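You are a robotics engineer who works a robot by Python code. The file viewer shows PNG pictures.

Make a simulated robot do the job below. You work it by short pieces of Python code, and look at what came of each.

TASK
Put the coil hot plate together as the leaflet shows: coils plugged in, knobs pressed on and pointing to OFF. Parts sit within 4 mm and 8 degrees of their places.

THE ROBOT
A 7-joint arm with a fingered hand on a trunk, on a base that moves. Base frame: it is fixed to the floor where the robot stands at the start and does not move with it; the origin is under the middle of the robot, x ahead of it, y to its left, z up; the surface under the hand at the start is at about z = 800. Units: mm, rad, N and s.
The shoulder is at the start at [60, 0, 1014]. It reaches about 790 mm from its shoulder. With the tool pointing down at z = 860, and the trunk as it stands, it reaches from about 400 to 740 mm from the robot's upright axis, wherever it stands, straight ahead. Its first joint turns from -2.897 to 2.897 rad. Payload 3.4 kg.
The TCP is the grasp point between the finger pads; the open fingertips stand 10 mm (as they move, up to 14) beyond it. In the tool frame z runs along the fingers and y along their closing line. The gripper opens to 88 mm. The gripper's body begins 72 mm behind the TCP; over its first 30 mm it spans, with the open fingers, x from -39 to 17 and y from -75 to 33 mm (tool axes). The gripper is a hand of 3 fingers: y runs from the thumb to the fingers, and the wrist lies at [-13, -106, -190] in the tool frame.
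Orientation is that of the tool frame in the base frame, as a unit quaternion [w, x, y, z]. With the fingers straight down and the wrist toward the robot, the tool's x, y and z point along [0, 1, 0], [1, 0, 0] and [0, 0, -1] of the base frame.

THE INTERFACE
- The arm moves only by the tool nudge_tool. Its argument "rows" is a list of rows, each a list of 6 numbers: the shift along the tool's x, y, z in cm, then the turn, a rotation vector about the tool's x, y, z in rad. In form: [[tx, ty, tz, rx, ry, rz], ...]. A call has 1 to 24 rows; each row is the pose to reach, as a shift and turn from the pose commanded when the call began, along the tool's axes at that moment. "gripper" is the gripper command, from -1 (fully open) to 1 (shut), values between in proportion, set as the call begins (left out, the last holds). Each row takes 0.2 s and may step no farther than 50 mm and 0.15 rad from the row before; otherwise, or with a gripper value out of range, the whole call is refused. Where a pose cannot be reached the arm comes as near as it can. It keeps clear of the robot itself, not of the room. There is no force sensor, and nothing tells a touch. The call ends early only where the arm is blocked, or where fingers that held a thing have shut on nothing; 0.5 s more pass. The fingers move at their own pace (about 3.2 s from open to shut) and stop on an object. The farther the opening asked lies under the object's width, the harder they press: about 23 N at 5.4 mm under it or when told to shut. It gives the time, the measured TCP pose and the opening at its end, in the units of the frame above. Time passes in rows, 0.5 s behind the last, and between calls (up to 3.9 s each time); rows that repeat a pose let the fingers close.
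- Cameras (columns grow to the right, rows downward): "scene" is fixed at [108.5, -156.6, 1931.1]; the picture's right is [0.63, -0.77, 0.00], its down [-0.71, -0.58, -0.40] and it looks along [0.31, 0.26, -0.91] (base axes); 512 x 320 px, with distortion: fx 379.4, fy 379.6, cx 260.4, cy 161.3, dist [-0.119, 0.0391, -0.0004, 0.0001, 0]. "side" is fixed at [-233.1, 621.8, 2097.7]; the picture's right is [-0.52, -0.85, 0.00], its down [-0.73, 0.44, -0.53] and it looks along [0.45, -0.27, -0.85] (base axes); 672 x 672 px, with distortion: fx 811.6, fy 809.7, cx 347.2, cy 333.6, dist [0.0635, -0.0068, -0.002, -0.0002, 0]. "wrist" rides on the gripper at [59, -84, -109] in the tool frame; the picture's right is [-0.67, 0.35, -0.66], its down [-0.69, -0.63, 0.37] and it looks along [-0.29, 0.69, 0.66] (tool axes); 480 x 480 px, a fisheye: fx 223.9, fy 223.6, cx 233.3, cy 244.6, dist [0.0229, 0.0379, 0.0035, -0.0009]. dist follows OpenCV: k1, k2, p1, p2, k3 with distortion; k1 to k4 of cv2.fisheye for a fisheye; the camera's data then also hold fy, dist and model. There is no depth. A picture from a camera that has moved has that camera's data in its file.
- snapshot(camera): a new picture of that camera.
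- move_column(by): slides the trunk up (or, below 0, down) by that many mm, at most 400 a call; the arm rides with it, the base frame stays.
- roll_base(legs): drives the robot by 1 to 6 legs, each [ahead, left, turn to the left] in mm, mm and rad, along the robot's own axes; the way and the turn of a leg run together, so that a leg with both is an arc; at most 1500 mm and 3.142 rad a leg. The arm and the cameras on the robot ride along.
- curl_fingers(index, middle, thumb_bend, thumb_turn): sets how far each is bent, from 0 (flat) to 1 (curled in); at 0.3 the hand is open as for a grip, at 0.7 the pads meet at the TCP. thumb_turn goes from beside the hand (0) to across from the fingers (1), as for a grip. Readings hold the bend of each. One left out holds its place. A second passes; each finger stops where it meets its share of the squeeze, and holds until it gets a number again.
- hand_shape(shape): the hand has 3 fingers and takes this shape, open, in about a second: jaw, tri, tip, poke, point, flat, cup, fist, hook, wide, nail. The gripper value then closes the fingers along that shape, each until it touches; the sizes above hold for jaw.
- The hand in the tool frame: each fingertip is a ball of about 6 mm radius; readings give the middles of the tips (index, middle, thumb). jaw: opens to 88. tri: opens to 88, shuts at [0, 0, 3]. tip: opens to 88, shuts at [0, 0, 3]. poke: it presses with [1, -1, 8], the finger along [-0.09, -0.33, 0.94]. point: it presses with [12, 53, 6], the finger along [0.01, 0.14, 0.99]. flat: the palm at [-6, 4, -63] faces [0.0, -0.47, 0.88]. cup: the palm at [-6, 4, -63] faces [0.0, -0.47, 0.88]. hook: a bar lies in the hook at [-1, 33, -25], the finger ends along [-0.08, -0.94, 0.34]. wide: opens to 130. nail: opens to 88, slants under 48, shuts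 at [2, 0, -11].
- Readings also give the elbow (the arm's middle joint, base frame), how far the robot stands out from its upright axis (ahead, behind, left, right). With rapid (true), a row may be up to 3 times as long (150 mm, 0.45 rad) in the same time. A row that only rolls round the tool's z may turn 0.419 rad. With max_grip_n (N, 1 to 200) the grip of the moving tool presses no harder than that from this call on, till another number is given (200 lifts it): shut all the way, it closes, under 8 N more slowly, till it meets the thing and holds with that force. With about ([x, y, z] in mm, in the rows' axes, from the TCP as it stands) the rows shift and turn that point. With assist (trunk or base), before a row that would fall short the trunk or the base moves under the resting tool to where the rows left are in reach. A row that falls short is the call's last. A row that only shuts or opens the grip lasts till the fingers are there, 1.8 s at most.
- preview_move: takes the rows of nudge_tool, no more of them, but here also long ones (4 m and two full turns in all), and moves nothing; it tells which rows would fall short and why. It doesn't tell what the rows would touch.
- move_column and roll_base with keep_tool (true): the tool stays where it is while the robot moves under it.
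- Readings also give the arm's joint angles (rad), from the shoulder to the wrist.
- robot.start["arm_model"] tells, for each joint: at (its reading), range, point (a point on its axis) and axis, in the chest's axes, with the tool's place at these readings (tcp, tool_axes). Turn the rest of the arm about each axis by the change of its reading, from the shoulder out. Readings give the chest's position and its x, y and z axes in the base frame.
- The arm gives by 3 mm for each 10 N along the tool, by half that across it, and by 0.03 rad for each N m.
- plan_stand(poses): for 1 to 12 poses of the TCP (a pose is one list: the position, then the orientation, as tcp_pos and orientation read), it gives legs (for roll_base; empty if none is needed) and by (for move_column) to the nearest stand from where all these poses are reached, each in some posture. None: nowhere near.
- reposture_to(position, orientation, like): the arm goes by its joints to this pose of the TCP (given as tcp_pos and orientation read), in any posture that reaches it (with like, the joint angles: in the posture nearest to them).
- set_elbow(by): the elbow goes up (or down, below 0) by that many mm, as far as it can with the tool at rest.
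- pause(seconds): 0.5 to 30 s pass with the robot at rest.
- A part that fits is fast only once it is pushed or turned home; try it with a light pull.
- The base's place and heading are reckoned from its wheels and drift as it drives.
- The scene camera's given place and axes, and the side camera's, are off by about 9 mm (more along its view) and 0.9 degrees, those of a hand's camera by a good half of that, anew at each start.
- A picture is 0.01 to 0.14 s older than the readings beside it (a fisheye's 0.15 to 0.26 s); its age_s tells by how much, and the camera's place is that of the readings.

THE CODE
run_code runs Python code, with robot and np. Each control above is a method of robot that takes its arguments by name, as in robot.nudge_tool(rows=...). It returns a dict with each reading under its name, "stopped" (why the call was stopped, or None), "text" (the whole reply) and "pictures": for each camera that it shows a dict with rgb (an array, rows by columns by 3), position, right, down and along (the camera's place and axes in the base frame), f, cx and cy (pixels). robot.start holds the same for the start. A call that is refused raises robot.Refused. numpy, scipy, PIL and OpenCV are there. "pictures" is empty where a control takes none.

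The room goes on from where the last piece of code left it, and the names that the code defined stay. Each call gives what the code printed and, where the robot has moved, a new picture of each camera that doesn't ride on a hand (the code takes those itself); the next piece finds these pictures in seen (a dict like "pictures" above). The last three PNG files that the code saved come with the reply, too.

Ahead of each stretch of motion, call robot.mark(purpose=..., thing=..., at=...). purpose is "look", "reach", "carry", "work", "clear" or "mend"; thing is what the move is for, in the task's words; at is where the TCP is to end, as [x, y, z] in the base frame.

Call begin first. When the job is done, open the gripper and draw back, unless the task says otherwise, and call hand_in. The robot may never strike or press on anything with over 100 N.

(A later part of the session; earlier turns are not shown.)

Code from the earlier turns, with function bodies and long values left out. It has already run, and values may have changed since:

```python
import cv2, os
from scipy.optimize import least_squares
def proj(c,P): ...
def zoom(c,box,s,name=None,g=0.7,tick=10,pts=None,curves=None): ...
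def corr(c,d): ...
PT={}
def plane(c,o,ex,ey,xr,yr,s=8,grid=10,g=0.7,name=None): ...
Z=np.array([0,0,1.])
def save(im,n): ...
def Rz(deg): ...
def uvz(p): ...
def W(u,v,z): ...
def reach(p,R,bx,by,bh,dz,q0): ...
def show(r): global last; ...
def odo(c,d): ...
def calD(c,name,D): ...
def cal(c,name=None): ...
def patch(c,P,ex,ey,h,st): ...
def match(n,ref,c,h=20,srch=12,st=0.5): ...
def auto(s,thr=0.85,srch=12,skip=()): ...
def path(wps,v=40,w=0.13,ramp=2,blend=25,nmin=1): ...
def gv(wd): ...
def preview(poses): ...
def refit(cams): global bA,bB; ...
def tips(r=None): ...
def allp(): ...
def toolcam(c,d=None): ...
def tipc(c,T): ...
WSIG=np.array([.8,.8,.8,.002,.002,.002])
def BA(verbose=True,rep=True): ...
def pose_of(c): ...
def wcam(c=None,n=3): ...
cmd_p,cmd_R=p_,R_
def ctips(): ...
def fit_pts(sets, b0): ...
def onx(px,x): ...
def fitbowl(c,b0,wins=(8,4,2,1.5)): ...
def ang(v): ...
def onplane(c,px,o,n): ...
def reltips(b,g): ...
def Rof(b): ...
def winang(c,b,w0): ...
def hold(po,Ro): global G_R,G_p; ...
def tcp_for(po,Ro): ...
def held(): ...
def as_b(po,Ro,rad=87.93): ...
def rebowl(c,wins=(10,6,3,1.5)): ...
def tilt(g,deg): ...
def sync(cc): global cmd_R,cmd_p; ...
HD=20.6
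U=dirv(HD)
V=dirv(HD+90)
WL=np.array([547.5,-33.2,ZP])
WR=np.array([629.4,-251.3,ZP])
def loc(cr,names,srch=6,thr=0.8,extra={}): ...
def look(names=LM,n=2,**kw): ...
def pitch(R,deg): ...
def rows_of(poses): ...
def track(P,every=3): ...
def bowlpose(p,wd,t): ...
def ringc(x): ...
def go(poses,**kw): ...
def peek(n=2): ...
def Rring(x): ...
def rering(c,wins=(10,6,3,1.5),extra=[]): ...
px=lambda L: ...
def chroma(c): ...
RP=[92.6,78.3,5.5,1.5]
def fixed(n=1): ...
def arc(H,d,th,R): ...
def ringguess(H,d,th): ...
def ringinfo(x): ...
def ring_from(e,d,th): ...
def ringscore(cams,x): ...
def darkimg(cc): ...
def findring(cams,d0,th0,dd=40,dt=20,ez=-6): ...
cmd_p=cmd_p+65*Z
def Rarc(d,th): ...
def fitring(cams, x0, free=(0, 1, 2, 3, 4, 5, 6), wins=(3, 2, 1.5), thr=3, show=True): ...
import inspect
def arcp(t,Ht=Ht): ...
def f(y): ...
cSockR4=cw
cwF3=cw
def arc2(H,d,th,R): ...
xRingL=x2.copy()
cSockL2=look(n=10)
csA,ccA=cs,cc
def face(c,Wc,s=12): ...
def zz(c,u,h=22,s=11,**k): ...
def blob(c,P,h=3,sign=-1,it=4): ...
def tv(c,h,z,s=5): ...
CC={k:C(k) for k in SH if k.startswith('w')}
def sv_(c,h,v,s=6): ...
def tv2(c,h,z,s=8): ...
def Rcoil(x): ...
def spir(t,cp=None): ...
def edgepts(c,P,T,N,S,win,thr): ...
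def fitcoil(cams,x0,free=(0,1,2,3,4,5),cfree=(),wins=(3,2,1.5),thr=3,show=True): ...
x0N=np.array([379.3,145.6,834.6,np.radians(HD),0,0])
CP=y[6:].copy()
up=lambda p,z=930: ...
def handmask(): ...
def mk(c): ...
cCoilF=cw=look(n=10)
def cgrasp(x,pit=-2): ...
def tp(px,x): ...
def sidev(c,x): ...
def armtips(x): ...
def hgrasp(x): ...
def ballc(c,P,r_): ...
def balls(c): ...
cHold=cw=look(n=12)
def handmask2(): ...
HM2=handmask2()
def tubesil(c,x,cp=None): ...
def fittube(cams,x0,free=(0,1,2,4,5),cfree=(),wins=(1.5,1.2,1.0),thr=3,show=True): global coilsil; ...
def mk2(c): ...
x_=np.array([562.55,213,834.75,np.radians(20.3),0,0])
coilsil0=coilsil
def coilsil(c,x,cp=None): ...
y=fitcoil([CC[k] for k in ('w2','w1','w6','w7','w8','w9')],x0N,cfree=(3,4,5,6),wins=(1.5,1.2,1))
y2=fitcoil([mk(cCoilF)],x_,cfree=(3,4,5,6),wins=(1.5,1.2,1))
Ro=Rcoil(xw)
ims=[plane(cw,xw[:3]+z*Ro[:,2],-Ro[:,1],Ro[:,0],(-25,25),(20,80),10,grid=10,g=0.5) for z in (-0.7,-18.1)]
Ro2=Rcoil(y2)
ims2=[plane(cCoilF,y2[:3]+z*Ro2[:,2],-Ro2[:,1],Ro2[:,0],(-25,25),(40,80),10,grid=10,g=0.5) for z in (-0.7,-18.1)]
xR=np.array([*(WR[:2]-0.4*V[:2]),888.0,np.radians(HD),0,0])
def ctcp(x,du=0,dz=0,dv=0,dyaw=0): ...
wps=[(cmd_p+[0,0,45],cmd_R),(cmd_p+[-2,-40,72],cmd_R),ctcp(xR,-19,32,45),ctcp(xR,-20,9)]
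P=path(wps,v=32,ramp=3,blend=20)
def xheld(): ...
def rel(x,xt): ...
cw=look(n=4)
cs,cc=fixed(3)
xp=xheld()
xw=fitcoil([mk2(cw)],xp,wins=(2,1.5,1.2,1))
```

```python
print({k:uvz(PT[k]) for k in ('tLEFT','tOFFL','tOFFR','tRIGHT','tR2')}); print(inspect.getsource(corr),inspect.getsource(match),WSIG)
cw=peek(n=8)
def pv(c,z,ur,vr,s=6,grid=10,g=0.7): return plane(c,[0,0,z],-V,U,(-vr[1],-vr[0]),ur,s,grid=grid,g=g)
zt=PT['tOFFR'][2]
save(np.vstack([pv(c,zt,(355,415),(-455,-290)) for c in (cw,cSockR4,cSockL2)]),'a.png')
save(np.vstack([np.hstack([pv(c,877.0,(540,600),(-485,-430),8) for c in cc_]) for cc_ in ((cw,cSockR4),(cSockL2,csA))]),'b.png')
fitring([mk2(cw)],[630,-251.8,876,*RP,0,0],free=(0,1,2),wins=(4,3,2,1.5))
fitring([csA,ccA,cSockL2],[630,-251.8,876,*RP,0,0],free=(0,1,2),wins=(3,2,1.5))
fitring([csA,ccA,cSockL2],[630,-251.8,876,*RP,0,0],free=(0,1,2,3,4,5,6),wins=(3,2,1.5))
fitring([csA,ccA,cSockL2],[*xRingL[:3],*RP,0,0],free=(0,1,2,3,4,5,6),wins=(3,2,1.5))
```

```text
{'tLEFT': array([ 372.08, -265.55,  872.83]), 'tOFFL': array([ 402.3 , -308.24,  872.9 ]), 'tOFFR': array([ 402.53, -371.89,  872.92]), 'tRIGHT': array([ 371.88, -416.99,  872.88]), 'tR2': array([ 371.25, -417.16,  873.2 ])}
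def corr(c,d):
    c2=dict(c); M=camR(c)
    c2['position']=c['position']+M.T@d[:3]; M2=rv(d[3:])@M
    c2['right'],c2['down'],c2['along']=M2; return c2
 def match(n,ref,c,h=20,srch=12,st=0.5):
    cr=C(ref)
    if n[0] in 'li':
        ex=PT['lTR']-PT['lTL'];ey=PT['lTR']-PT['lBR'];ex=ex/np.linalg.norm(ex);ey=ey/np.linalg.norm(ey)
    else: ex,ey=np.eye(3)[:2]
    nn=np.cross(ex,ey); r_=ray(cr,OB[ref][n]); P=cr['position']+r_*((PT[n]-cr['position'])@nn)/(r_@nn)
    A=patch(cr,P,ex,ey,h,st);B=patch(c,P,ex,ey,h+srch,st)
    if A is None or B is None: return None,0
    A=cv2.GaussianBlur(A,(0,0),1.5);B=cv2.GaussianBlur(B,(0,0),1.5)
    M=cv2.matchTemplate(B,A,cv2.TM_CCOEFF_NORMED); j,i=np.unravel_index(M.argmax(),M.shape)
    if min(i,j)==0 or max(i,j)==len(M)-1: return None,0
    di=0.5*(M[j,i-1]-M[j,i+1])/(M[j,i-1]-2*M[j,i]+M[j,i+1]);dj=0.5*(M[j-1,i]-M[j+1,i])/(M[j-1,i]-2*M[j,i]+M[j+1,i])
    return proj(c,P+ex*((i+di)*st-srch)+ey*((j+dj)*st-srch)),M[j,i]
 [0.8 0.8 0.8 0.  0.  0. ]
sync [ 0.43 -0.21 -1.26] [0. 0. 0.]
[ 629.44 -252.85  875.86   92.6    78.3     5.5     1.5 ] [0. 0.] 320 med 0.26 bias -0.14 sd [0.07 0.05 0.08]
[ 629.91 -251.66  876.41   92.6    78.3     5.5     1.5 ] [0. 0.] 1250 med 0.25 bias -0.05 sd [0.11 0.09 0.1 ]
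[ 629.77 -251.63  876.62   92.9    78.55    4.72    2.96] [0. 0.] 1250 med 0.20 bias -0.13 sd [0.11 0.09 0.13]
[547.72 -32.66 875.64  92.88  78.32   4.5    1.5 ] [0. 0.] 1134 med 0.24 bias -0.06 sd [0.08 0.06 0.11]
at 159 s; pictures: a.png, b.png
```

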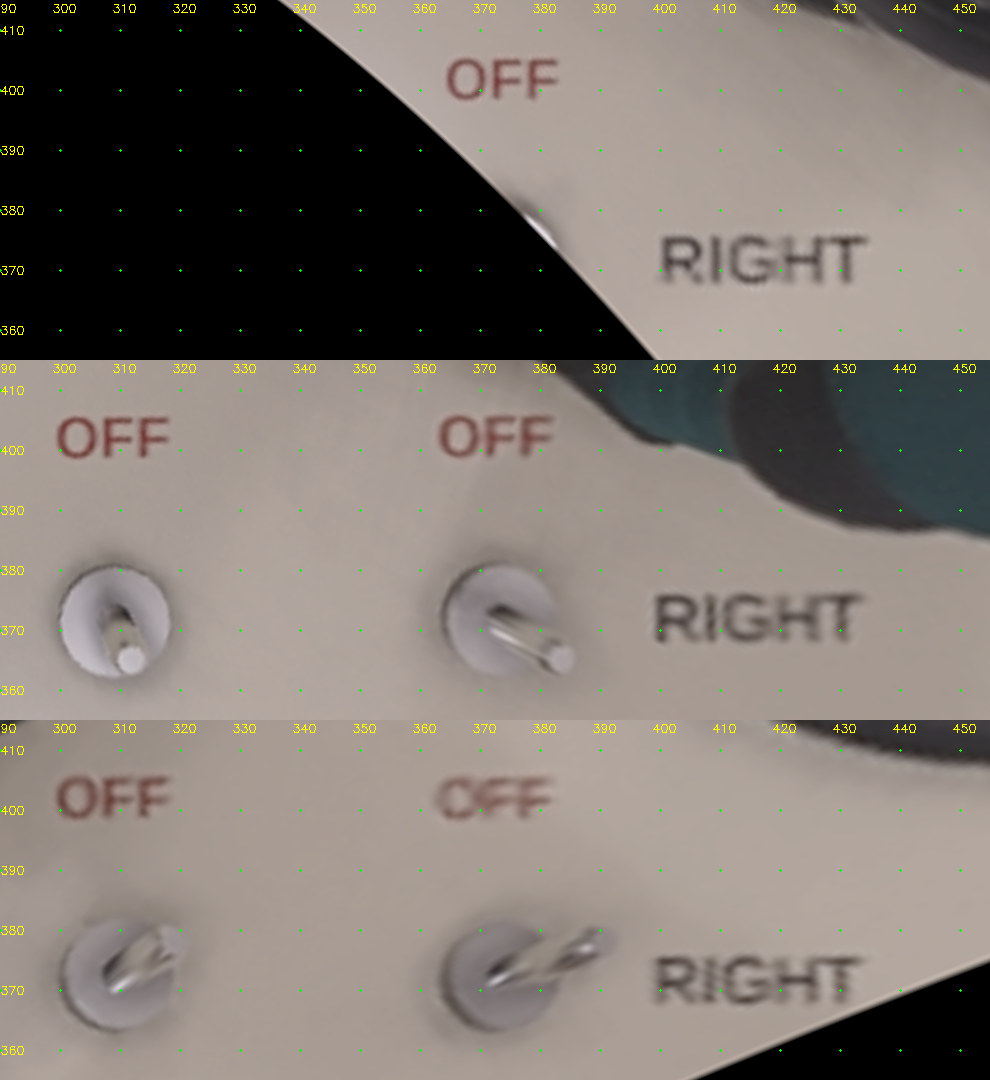

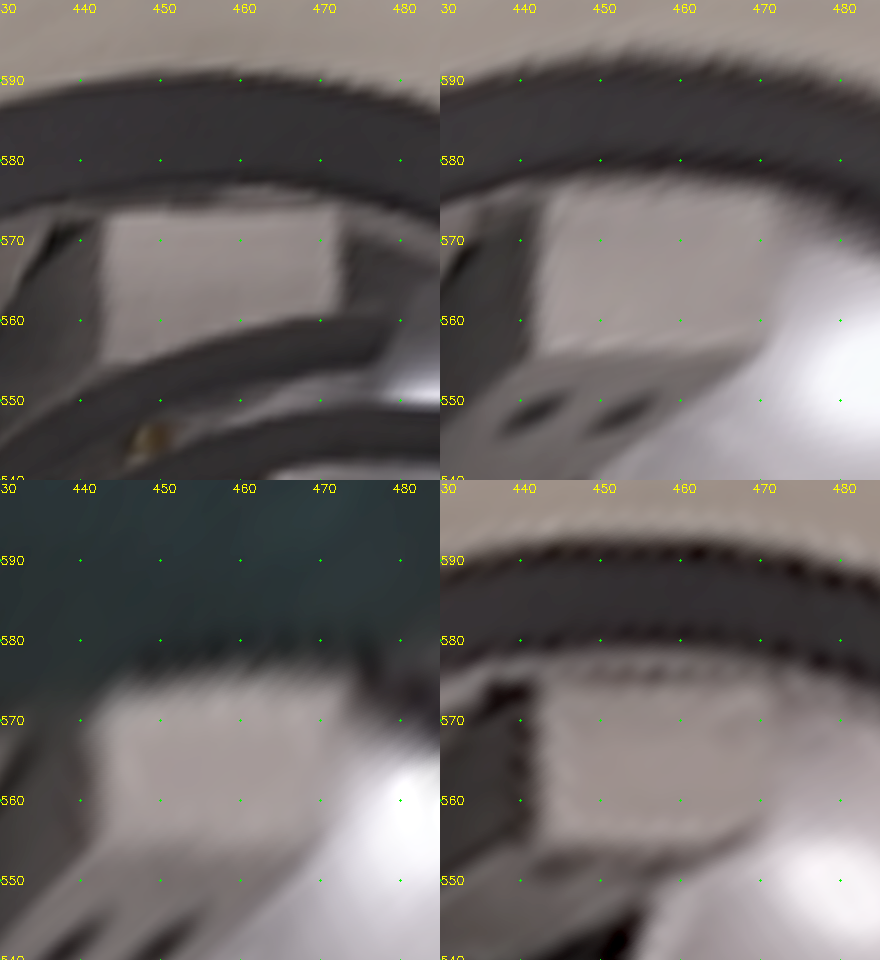

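```python
def upatch(c,P,hu,hv,st=0.25):
    vs=np.arange(-hv,hv+1e-6,st); us=np.arange(-hu,hu+1e-6,st); A,B=np.meshgrid(vs,us)
    uv=proj(c,P+A[...,None]*V+B[...,None]*U).astype(np.float32)
    im=cv2.remap(c['rgb'][...,1].astype(np.float32),uv[...,0],uv[...,1],cv2.INTER_CUBIC,borderMode=cv2.BORDER_REPLICATE)
    return cv2.GaussianBlur(im,(0,0),2)
TXT={'tLEFT':17,'tOFFL':12,'tOFFR':12,'tRIGHT':20}
def tmatch(c,n,srch=4,st=0.25):
    P=PT[n]; u0=proj(c,P)
    if not(8<u0[0]<472 and 8<u0[1]<472): return None,0
    A=upatch(cSockL2,P,6.5,TXT[n]); B=upatch(c,P,6.5+srch,TXT[n]+srch)
    M=cv2.matchTemplate(B,A,cv2.TM_CCOEFF_NORMED); j,i=np.unravel_index(M.argmax(),M.shape)
    if min(i,j)==0 or max(i,j)==len(M)-1: return None,0
    di=0.5*(M[j,i-1]-M[j,i+1])/(M[j,i-1]-2*M[j,i]+M[j,i+1]);dj=0.5*(M[j-1,i]-M[j+1,i])/(M[j-1,i]-2*M[j,i]+M[j+1,i])
    return proj(c,P+V*((i+di)*st-srch)+U*((j+dj)*st-srch)),M[j,i]
def line(a,b,n,sg,k=20):
    P=np.array([W(*q) for q in np.linspace(a,b,k)]); t=P[-1]-P[0]; t/=np.linalg.norm(t); return P,np.tile(t,(k,1)),np.tile(n,(k,1)),np.full(k,sg)
def measline(c,L,win=3):
    m,e,n=edgepts(c,*L,win,3)
    if m.sum()<3: return None
    Q=np.array([uvz(onplane(c,q,L[0][0],Z)) for q in e[m]]); return Q
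for c,nm in ((mk2(cw),'w'),(csA,'side'),(ccA,'scene'),(cSockR4,'R4'),(cwF3,'F3')):
    o=[]
    for L,k in ((line((606,-330,872),(606,-540,872),U,0),0),(line((400,-573,872),(590,-573,872),-V,0),1),(line((558,-442.1,877),(572,-442.1,877),V,-1),1),(line((562,-471.7,877),(572,-471.7,877),-V,0),1),(line((574.4,-445,877),(574.4,-469,877),U,-1),0),(line((360,-107,872),(590,-107,872),V,0),1),(line((558,-209.2,877),(572,-209.2,877),V,-1),1)):
        Q=measline(c,L,4 if L[0][0][2]<875 else 2); o.append(None if Q is None else (round(float(np.median(Q[:,k])),1),len(Q)))
    print(nm,o)
for n in TXT:
    o,s_=tmatch(cw,n)
    if o is not None: print(n,s_,uvz(onplane(cw,o,PT[n],Z)-PT[n]))
```

```text
w [(609.6, 19), (-569.8, 7), (-443.0, 20), (-472.2, 20), (573.5, 19), None, None]
side [(610.8, 20), (-569.9, 18), (-442.4, 20), (-471.6, 16), (578.2, 13), (-111.5, 20), (-209.4, 20)]
scene [(610.7, 18), (-569.8, 20), (-442.9, 20), (-471.1, 19), (575.7, 20), (-111.2, 16), (-210.3, 20)]
R4 [(612.0, 19), (-570.1, 12), (-442.2, 20), (-473.0, 9), (577.3, 19), None, None]
F3 [(610.6, 20), (-569.7, 8), (-442.4, 20), (-471.7, 20), (573.9, 20), None, (-209.7, 20)]
tOFFR 0.91339034 [-0.05 -1.38  0.  ]
tRIGHT 0.96378577 [ 0.08 -0.91  0.  ]
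at 159 s; pictures: none, as the robot has not moved
```

```python
LINES=[line((610.6,-140,872),(610.6,-545,872),U,0,40),line((370,-569.8,872),(590,-569.8,872),-V,0,12),line((360,-111.4,872),(590,-111.4,872),V,0,16)]
for vc in (-457.0,-224.2):
    LINES+=[line((558,vc+14.7,877),(572,vc+14.7,877),V,-1,10),line((562,vc-14.7,877),(572,vc-14.7,877),-V,0,6),line((574.2,vc+12,877),(574.2,vc-12,877),U,-1,6)]
LL=tuple(np.concatenate([L[k] for L in LINES]) for k in range(4))
def lock(n=4,mask=None,sock=True,v=True):
    c=peek(n); c['mask']=HM2 if mask is None else mask
    L=LL if sock else tuple(a[:68] for a in LL)
    ob={k:tmatch(c,k) for k in TXT}; ob={k:o for k,(o,s_) in ob.items() if s_>0.75}
    d=np.zeros(6); sig=np.array([2,2,2,0.002,0.002,0.002])
    for win in (3,1.5,1.2):
        m,e,nn=edgepts(corr(c,d),*L,win,3)
        def f(d):
            k=corr(c,d); return np.concatenate([((proj(k,L[0])-e)*nn).sum(1)[m]/0.6]+[(proj(k,PT[q])-o)/0.25 for q,o in ob.items()]+[d/sig])
        sol=least_squares(f,d,loss='cauchy',f_scale=1.5,x_scale=sig); d=sol.x
    if v: print('lock',list(ob),m.sum(),d[:3],np.degrees(d[3:]),'med',np.median(np.abs(sol.fun)).round(2))
    sync(corr(c,d)); k=wcam(c['raw']); k['mask']=c['mask']; return k
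cw=lock(8)
fitring([cw],[630,-251.8,876,*RP,0,0],free=(0,1,2,7,8),wins=(3,2,1.5))
xw=fitcoil([cw],xheld(),wins=(2,1.5,1.2,1)); rel(xw,xR); rel(xheld(),xR)
def tiltof(R): return np.degrees(R[2,:2])
print(tiltof(held()[1]))
def imdiff(c1,c2,box,s):
    a=zoom(c1,box,s,tick=0,g=0.5)[...,1]; b=zoom(c2,box,s,tick=0,g=0.5)[...,1]; return np.stack([a,b,b],-1)
save(imdiff(cHold,cw,(90,180,310,410),4.5),'a.png')
```

```text
sync [0. 0. 0.] [0. 0. 0.]
lock ['tOFFR', 'tRIGHT'] 48 [-0.5  -0.51 -1.35] [ 0.04 -0.01 -0.05] med 0.18
sync [-0.15  1.36  0.64] [ 0.02 -0.01 -0.06]
[ 629.28 -251.21  877.88   92.6    78.3     5.5     1.5 ] [-1.08 -0.19] 328 med 0.21 bias -0.08 sd [0.07 0.05 0.14]
[ 608.68 -257.94  897.09] yaw 21.06 back-up -0.35 left-up 0.98  [290] med 0.28 sd [0.06 0.11 0.11]
hub uvz [-21.73   1.47   9.09] pin tip from hole [-8.85  2.33  8.69] yaw 0.46
hub uvz [-21.72   1.71   8.75] pin tip from hole [-8.69  1.64  8.85] yaw -0.15
[0.09 0.35]
at 159 s; pictures: a.png
```

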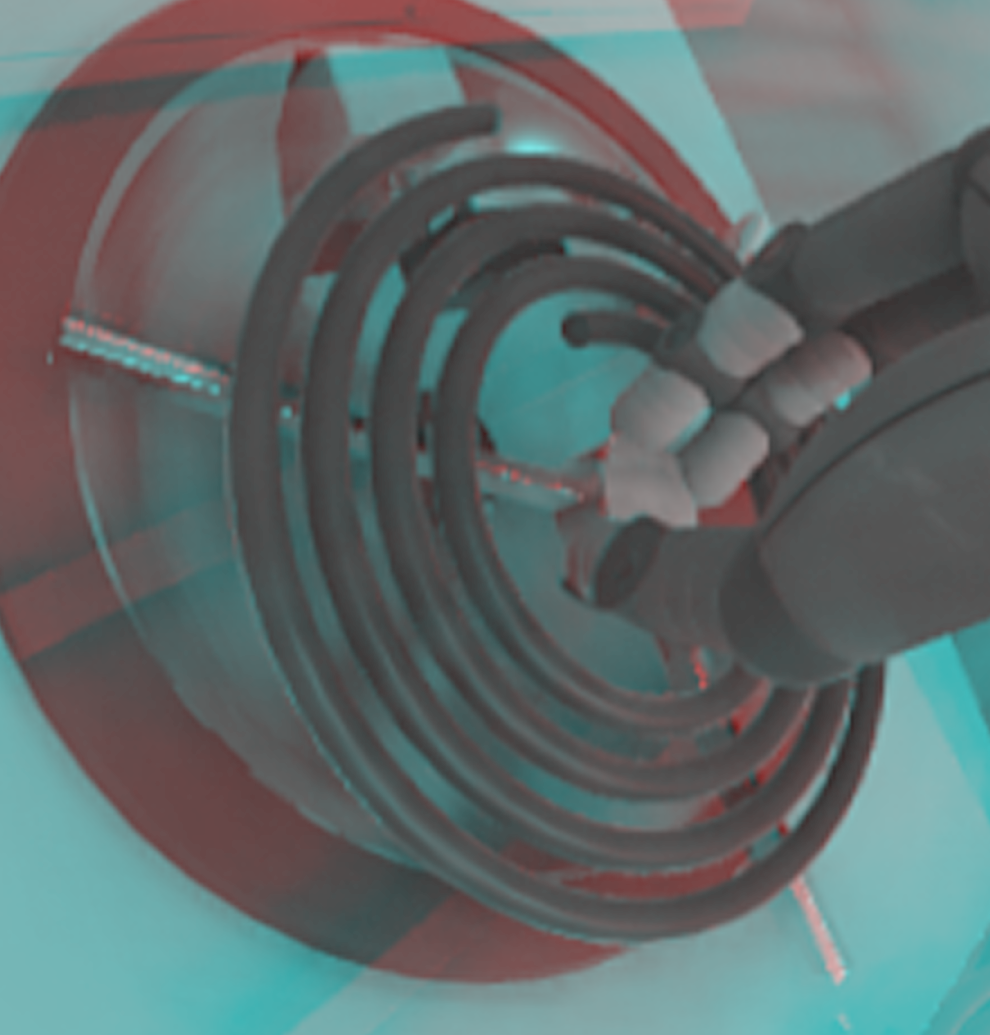

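```python
def coilsil(c,x,cp=None):
    a=tubesil(c,x,cp); b=coilsil0(c,x,cp); Ro=Rcoil(x)
    q=(b[0]-x[:3])@Ro; keep=(np.arange(len(q))>=150)&~((b[4]==2)&(q[:,1]>5))
    return tuple(np.concatenate([a[k][::2],b[k][keep]]) for k in range(4))
x1_=fitcoil([mk2(cHold)],np.array([563.54,217.84,849.92,np.radians(13.42),0.007,0.02]),wins=(1.5,1.2,1))
xw=fitcoil([cw],xheld(),wins=(2,1.5,1.2,1)); rel(xw,xR)
xm=(xw+xheld())/2; hold(xm[:3],Rcoil(xm))
p1,R1=ctcp(xR,-17,0.3)
r=go(path([(p1+2.5*Z-1.5*U,R1),(p1,R1)],v=4,ramp=1,blend=2))
cw=lock(6)
xw=fitcoil([cw],xheld(),wins=(2,1.5,1.2,1)); rel(xw,xR); rel(xheld(),xR)
def endv(c,x): Ro=Rcoil(x); return plane(c,x[:3]-0.8*Ro[:,2],-Ro[:,1],Ro[:,0],(-35,25),(20,85),8,grid=10,g=0.5)
def sockv(c,xt,z): u_,v_,_=uvz(xt[:3]); return plane(c,W(u_,v_,z),-V,U,(-35,25),(20,85),8,grid=10,g=0.5)
save(np.vstack([np.hstack([endv(cw,xw),sockv(cw,xR,877)]),np.hstack([sockv(cw,xR,869.4),sockv(cw,xR,887.2)])]),'a.png')
zoom(cw,(70,150,330,420),3.7,'c.png',tick=0,g=0.5)
```

```text
[563.59 217.88 849.99] yaw 13.22 back-up 0.55 left-up 1.12  [256] med 0.20 sd [0.06 0.11 0.1 ]
[ 608.68 -257.94  897.09] yaw 21.06 back-up -0.35 left-up 1.01  [290] med 0.27 sd [0.06 0.11 0.11]
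hub uvz [-21.73   1.48   9.09] pin tip from hole [-8.85  2.35  8.69] yaw 0.46
{'stopped': None, 'time_s': 160.5, 'tcp_pos': [614.4, -256.5, 887.7], 'orientation': [0.043, 0.893, 0.449, 0.009], 'grip_width': 14.3, 'bend': [0.64, 0.63, 0.64, 1.0], 'fingertips': [[4.5, 13.0, 2.8], [-10.3, 13.7, 2.9], [-1.4, -13.3, 1.5]], 'joint angles': [0.295, 0.735, -0.62, 1.742, 1.227, 0.152, -0.817], 'robot x, y, heading': [74.1, -35.8, 0.36], 'chest position': [72.7, -34.8, 1078.7]}
rows 4 meas-cmd [ 0.4  -1.25 -1.55] [ 0.17 -0.16  0.01]
sync [ 0.2  -1.37 -1.14] [0.22 0.08 0.14]
lock ['tOFFR', 'tRIGHT'] 49 [ 0.13 -1.56 -0.42] [-0.02 -0.04 -0.03] med 0.26
sync [1.22 0.44 1.04] [-0.03 -0.04 -0.02]
[ 615.45 -259.16  887.43] yaw 22.05 back-up 0.43 left-up 0.42  [268] med 0.22 sd [0.07 0.11 0.13]
hub uvz [-15.82  -2.05  -0.57] pin tip from hole [-2.71 -0.21 -0.06] yaw 1.45
hub uvz [-15.99  -1.37   0.2 ] pin tip from hole [-2.98 -1.17  0.24] yaw 0.11
at 160 s; pictures: scene, side, a.png, c.png
```

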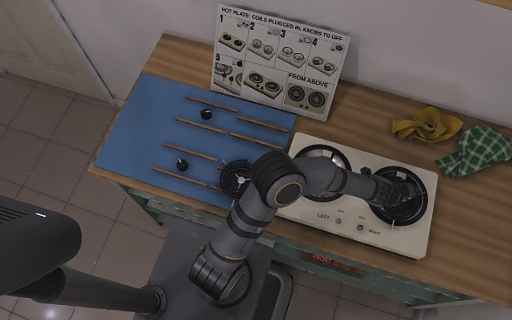

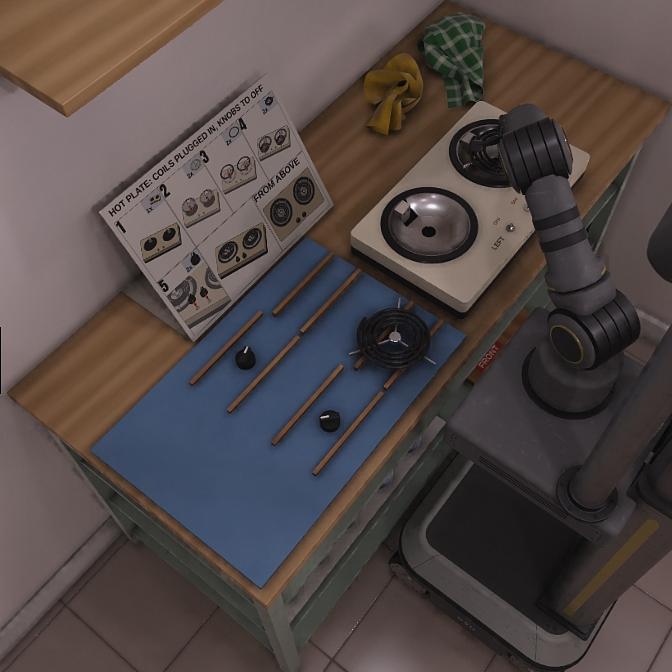

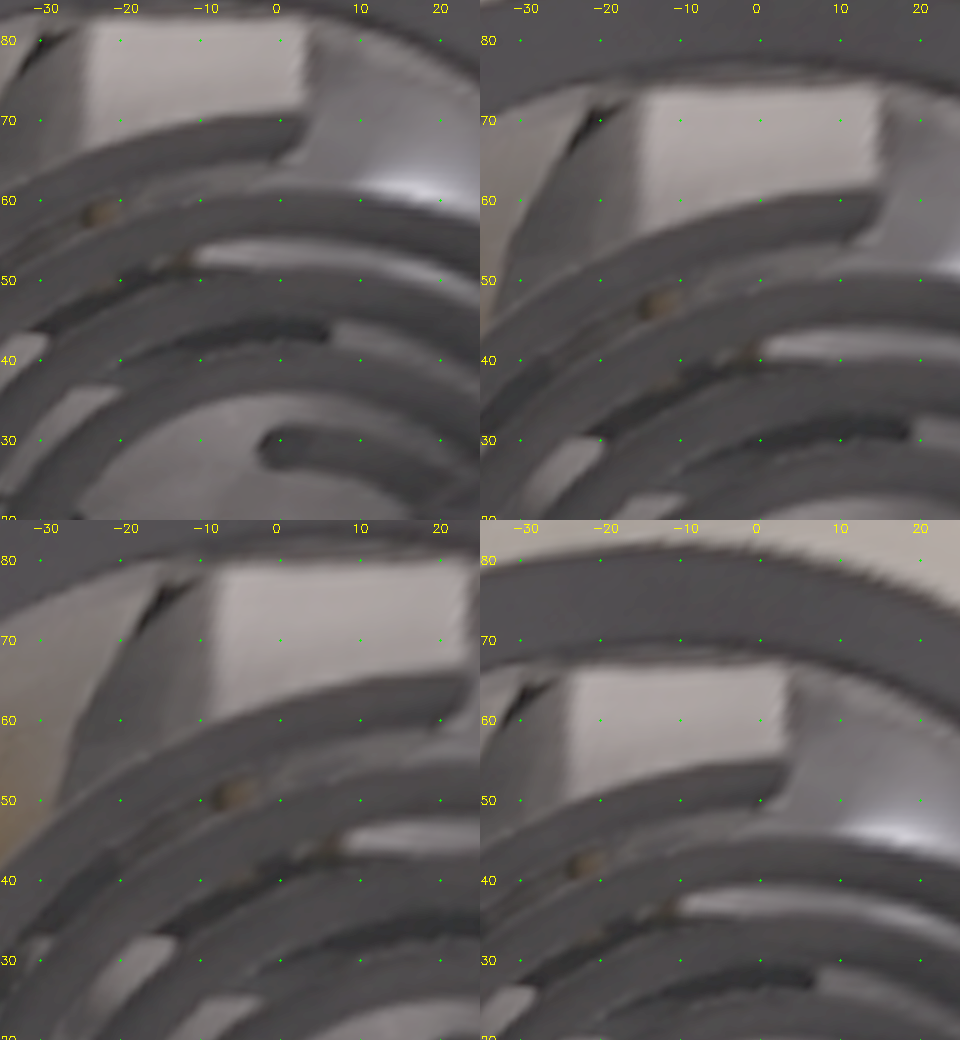

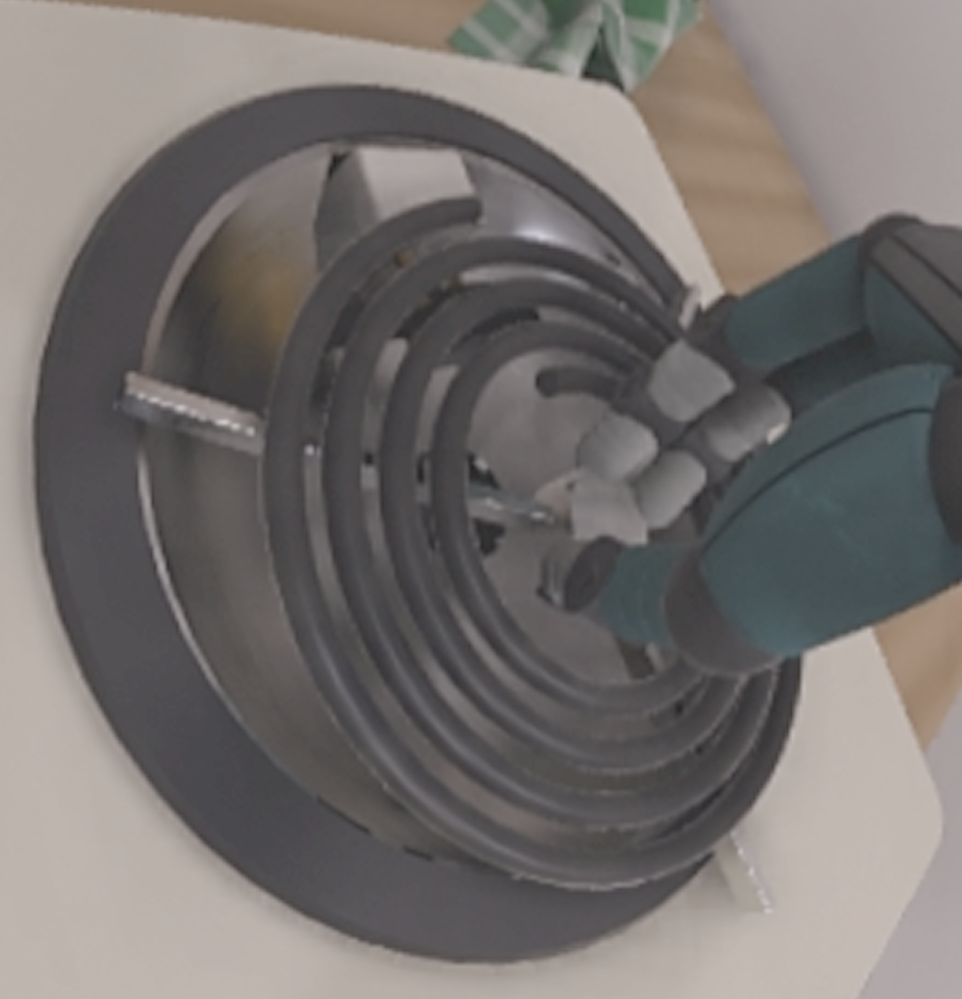

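```python
xm=(xw*2+xheld())/3; hold(xm[:3],Rcoil(xm)); rel(xm,xR)
robot.mark(purpose='work',thing='coil',at=[float(v) for v in ctcp(xR)[0]])
R1=Rz(-0.8)@cmd_R; p1=cmd_p+7*U+1.5*V+0.3*Z
r=go([(cmd_p+1.5*U+1.3*V+0.3*Z,R1),(cmd_p+3.5*U+1.5*V+0.3*Z,R1),(cmd_p+5.5*U+1.5*V+0.3*Z,R1),(p1,R1)])
cw=lock(6)
xw=fitcoil([cw],xheld(),wins=(3,2,1.5,1.2,1)); rel(xw,xR); rel(xheld(),xR); print(armtips(xw))
save(np.vstack([np.hstack([endv(cw,xw),sockv(cw,xR,877)]),np.hstack([sockv(cw,xR,869.4),sockv(cw,xR,887.2)])]),'a.png')
zoom(cw,(70,150,330,420),3.7,'c.png',tick=0,g=0.5)
```

```text
hub uvz [-15.88  -1.82  -0.31] pin tip from hole [-2.79 -0.53  0.04] yaw 1.01
{'stopped': None, 'time_s': 161.4, 'tcp_pos': [621.5, -253.1, 888.4], 'orientation': [0.045, 0.896, 0.442, 0.009], 'grip_width': 14.3, 'bend': [0.63, 0.63, 0.64, 1.0], 'fingertips': [[4.5, 13.0, 2.8], [-10.3, 13.7, 2.9], [0.0, -13.3, 1.5]], 'joint angles': [0.239, 0.764, -0.674, 1.73, 1.213, 0.164, -0.744], 'robot x, y, heading': [74.1, -35.8, 0.36], 'chest position': [72.8, -34.8, 1078.7]}
rows 4 meas-cmd [ 0.05 -0.79 -1.06] [-0.21 -0.33 -0.17]
sync [-1.1  -0.72 -0.58] [-0.28 -0.24 -0.09]
lock ['tRIGHT'] 46 [ 0.71  1.41 -1.25] [ 0.03  0.03 -0.01] med 0.19
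sync [-1.97  0.15  0.59] [ 0.03  0.02 -0.02]
[ 618.25 -255.72  888.02] yaw 20.61 back-up -0.21 left-up -0.06  [270] med 0.21 sd [0.06 0.11 0.11]
hub uvz [-11.99   0.18   0.02] pin tip from hole [ 0.94  0.18 -0.23] yaw 0.01
hub uvz [-11.99   0.23   0.01] pin tip from hole [1.14 0.36 0.49] yaw 0.09
[[ 11.34   7.17  -0.27]
 [ 12.54  -7.6    0.01]
 [-14.81   1.78  -1.2 ]]
at 161 s; pictures: scene, side, a.png, c.png
```

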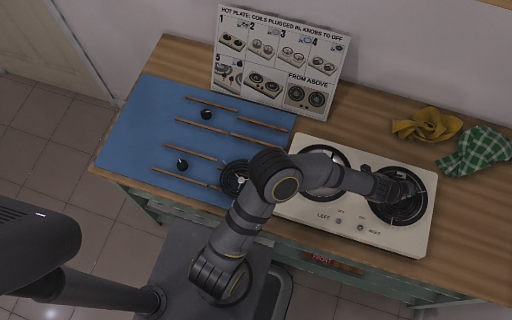

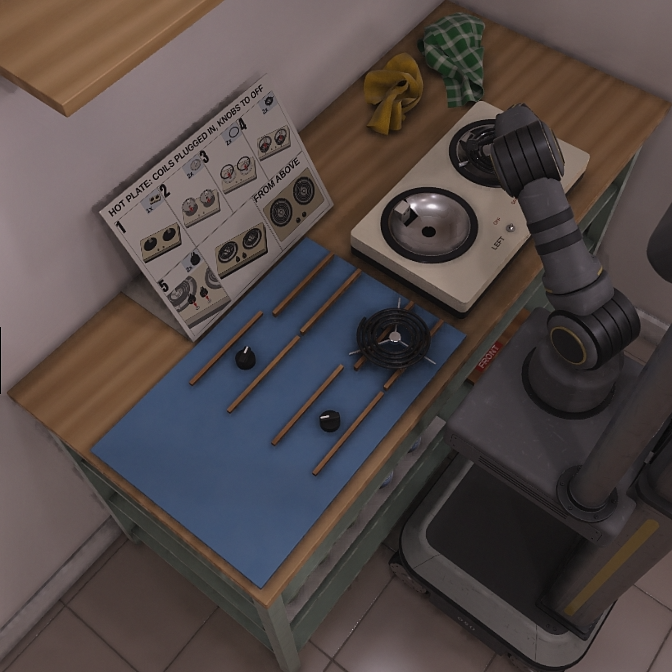

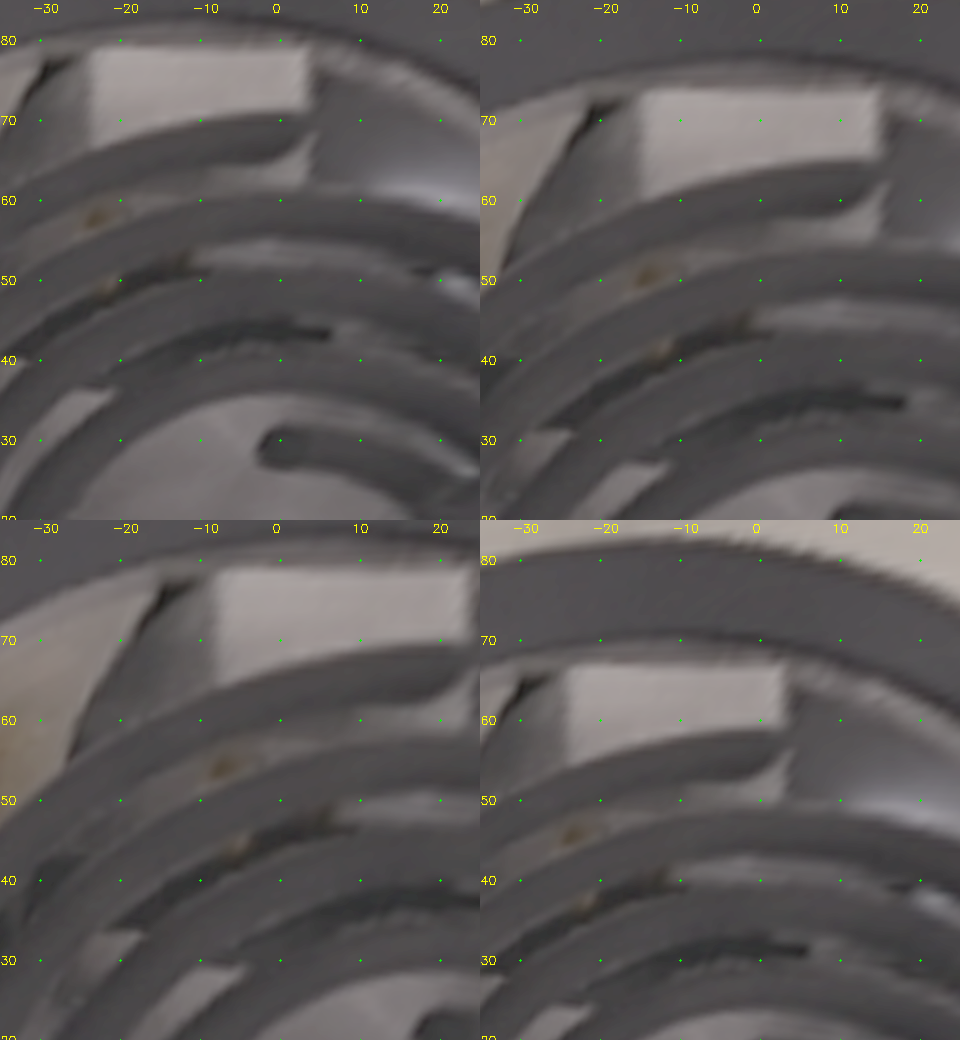

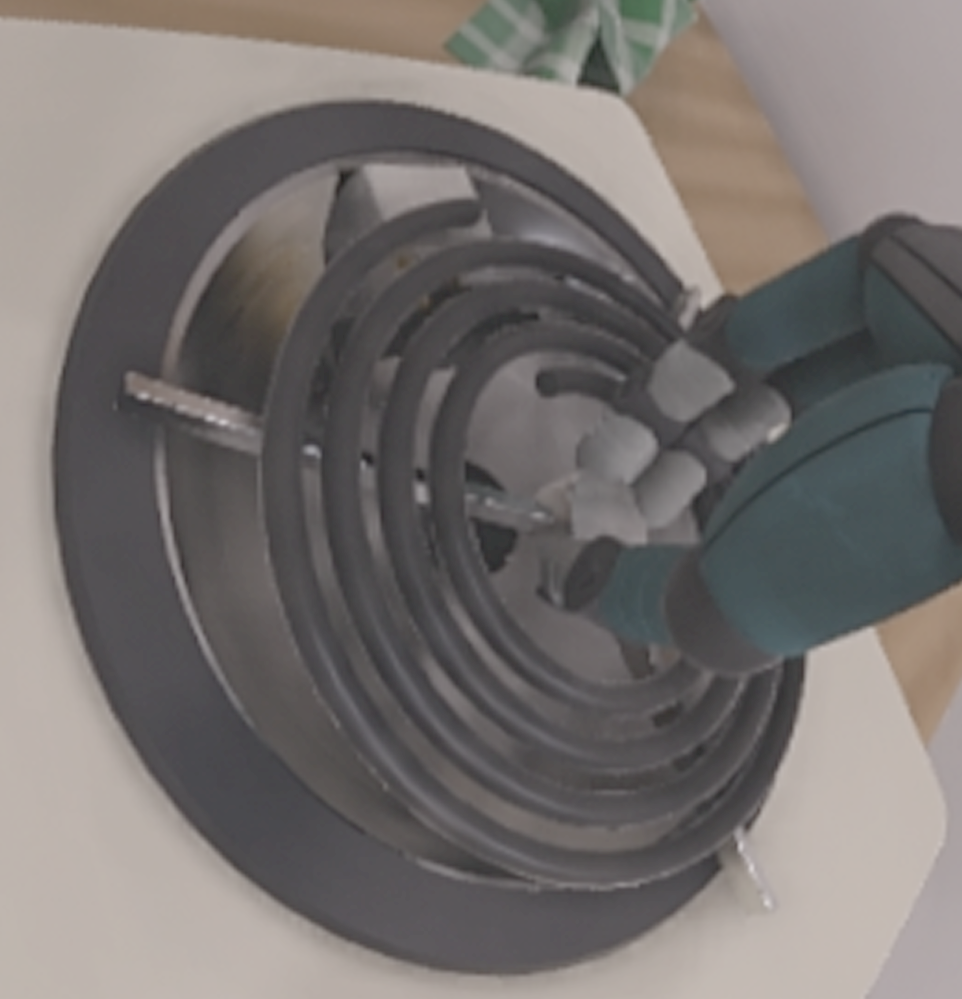

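```python
show(robot.pause(seconds=0.5))
cs,cc=fixed(4)
def platecheck(cs):
    o=[]
    for n in TXT:
        a,s_=tmatch(cs,n); b,s2=tmatch(csA,n)
        if a is not None and b is not None and min(s_,s2)>0.7: o.append((n,uvz(onplane(cs,a,PT[n],Z)-onplane(csA,b,PT[n],Z))[:2].round(1)))
    Q=measline(cs,line((610.6,-140,872),(610.6,-545,872),U,0,40),4); print('plate',o,np.median(Q[:,0]).round(1),np.median(Q[:12,0]).round(1),np.median(Q[-12:,0]).round(1))
platecheck(cs)
cw=lock(6)
xw=fitcoil([cw],xheld(),wins=(3,2,1.5,1.2,1)); rel(xw,xR); rel(xheld(),xR); print(armtips(xw))
save(np.vstack([np.hstack([endv(cw,xw),sockv(cw,xR,877)]),np.hstack([sockv(cw,xR,869.4),sockv(cw,xR,887.2)])]),'a.png')
zoom(cw,(70,150,330,420),3.7,'c.png',tick=0,g=0.5)
```

```text
{'stopped': None, 'time_s': 161.9, 'tcp_pos': [621.5, -253.1, 888.3], 'orientation': [0.045, 0.896, 0.442, 0.009], 'grip_width': 14.3, 'bend': [0.63, 0.63, 0.64, 1.0], 'fingertips': [[4.5, 13.0, 2.8], [-10.3, 13.7, 2.9], [0.0, -13.3, 1.5]], 'joint angles': [0.239, 0.764, -0.674, 1.73, 1.213, 0.162, -0.745], 'robot x, y, heading': [74.1, -35.8, 0.36], 'chest position': [72.8, -34.9, 1078.7]}
plate [] 610.8 611.0 610.8
sync [ 1.96 -0.19 -0.7 ] [-0.08 -0.01  0.02]
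lock ['tRIGHT'] 43 [-0.42 -0.46 -1.37] [-0.01  0.04 -0.03] med 0.23
sync [-0.04  1.42  0.62] [ 0.05 -0.02  0.01]
[ 620.2  -254.5   887.83] yaw 19.69 back-up -0.36 left-up -0.09  [274] med 0.29 sd [0.06 0.11 0.12]
hub uvz [-9.74  0.64 -0.17] pin tip from hole [ 3.14 -0.45 -0.59] yaw -0.91
hub uvz [-9.76  0.7  -0.07] pin tip from hole [3.38 0.85 0.43] yaw 0.12
[[ 11.2    7.34  -0.13]
 [ 12.64  -7.41   0.12]
 [-14.85   1.52  -1.12]]
at 162 s; pictures: scene, side, a.png, c.png
```

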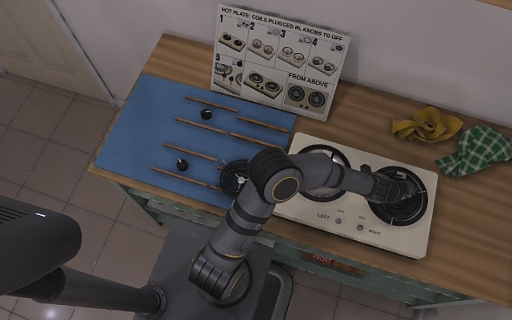

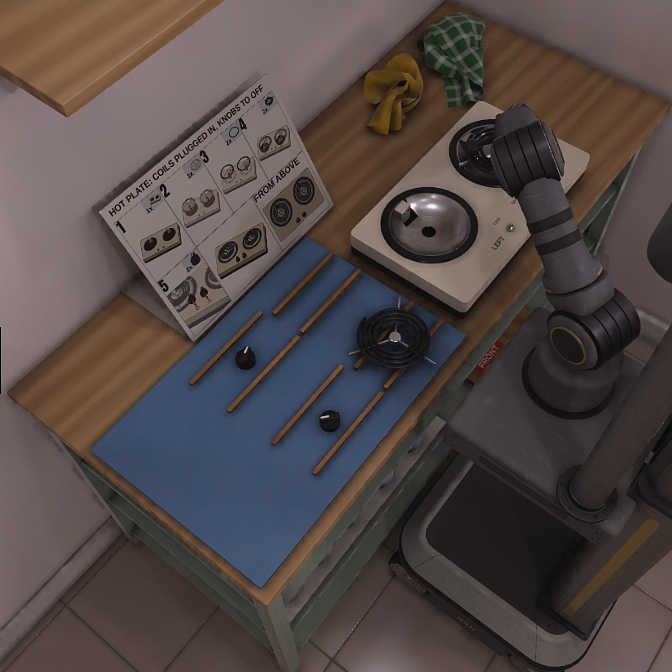

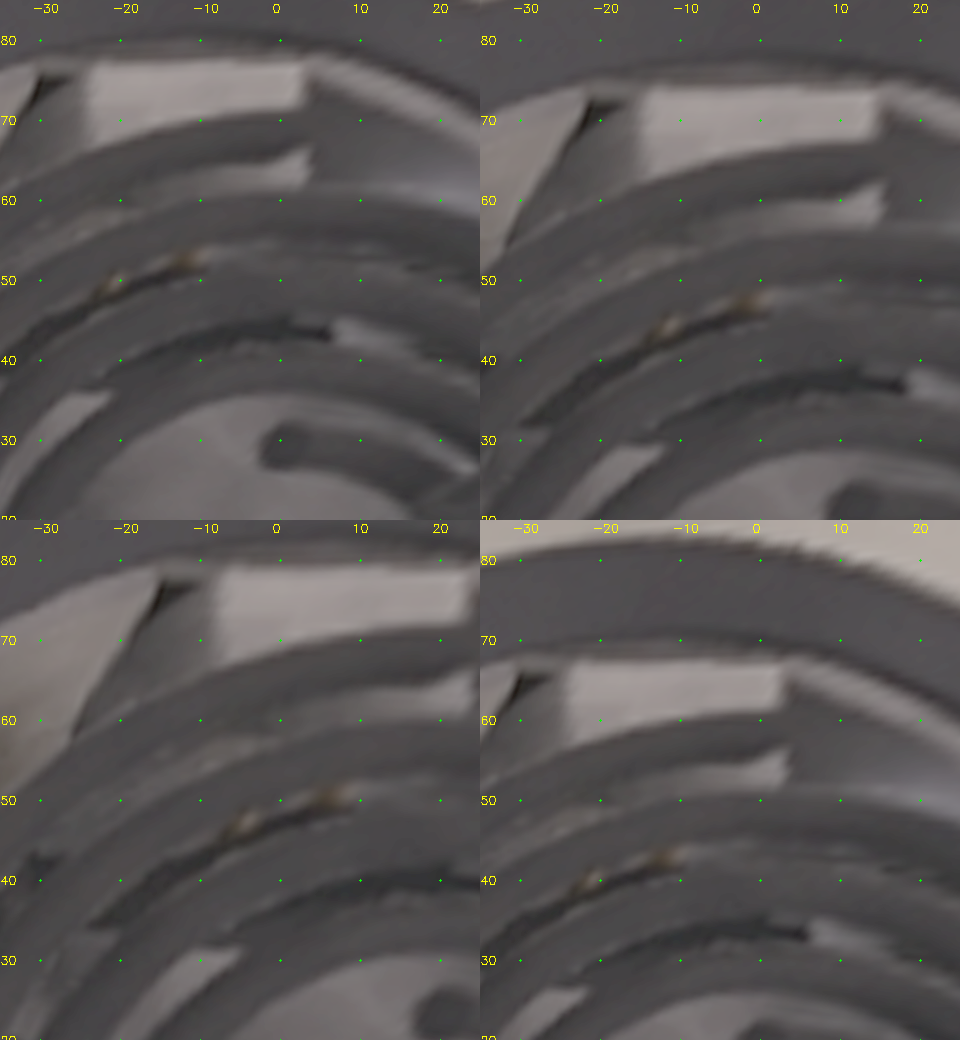

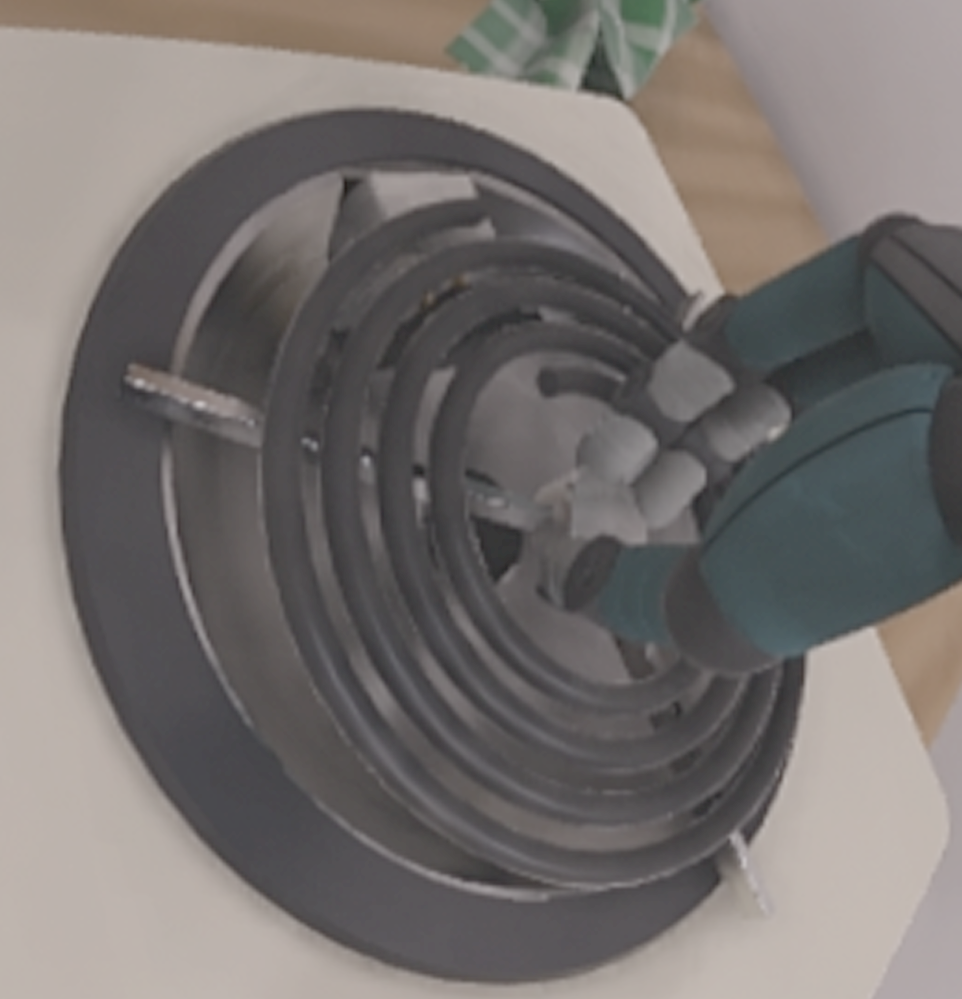

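```python
p0=cmd_p.copy(); R1=cmd_R.copy()
r=go([(p0+k*U-min(k/4,1)*0.6*V,R1) for k in (2,4.5,7,9.5,11.5,12.3,12.5)])
cw=lock(6); cs,cc=fixed(3); platecheck(cs)
g_=xheld(); g_[:3]-=1*U
xw=fitcoil([cw],g_,wins=(3,2,1.5,1.2,1)); rel(xw,xR); rel(xheld(),xR); print(armtips(xw))
save(np.vstack([np.hstack([endv(cw,xw),sockv(cw,xR,877)]),np.hstack([sockv(cw,xR,869.4),sockv(cw,xR,887.2)])]),'a.png')
zoom(cw,(70,150,330,420),3.7,'c.png',tick=0,g=0.5)
```

```text
{'stopped': None, 'time_s': 163.4, 'tcp_pos': [630.4, -251.0, 887.3], 'orientation': [0.045, 0.897, 0.441, 0.008], 'grip_width': 14.1, 'bend': [0.64, 0.64, 0.63, 1.0], 'fingertips': [[4.0, 13.3, 3.3], [-10.2, 12.9, 3.4], [-0.9, -12.7, 2.0]], 'joint angles': [0.194, 0.824, -0.733, 1.677, 1.183, 0.208, -0.654], 'robot x, y, heading': [74.0, -35.8, 0.36], 'chest position': [72.3, -35.0, 1078.7]}
rows 7 meas-cmd [-1.81 -3.18 -2.09] [ 0.01  0.01 -0.24]
sync [-1.6  -3.53 -1.51] [-0.03  0.1  -0.12]
lock [] 29 [-0.7  -0.69 -2.47] [ 0.03  0.03 -0.03] med 0.19
sync [-0.35  2.39  1.17] [ 0.04  0.   -0.03]
plate [] 610.8 611.0 610.8
[ 629.68 -252.09  887.51] yaw 20.56 back-up -0.24 left-up 0.35  [297] med 0.25 sd [0.06 0.13 0.13]
hub uvz [-0.01 -0.44 -0.49] pin tip from hole [12.91 -0.36 -0.77] yaw -0.04
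hub uvz [ 0.51 -0.28 -0.41] pin tip from hole [13.62 -0.29 -0.02] yaw -0.03
[[ 11.88   7.16  -0.61]
 [ 11.94  -7.04  -0.38]
 [-13.96   1.41  -1.63]]
at 163 s; pictures: scene, side, a.png, c.png
```

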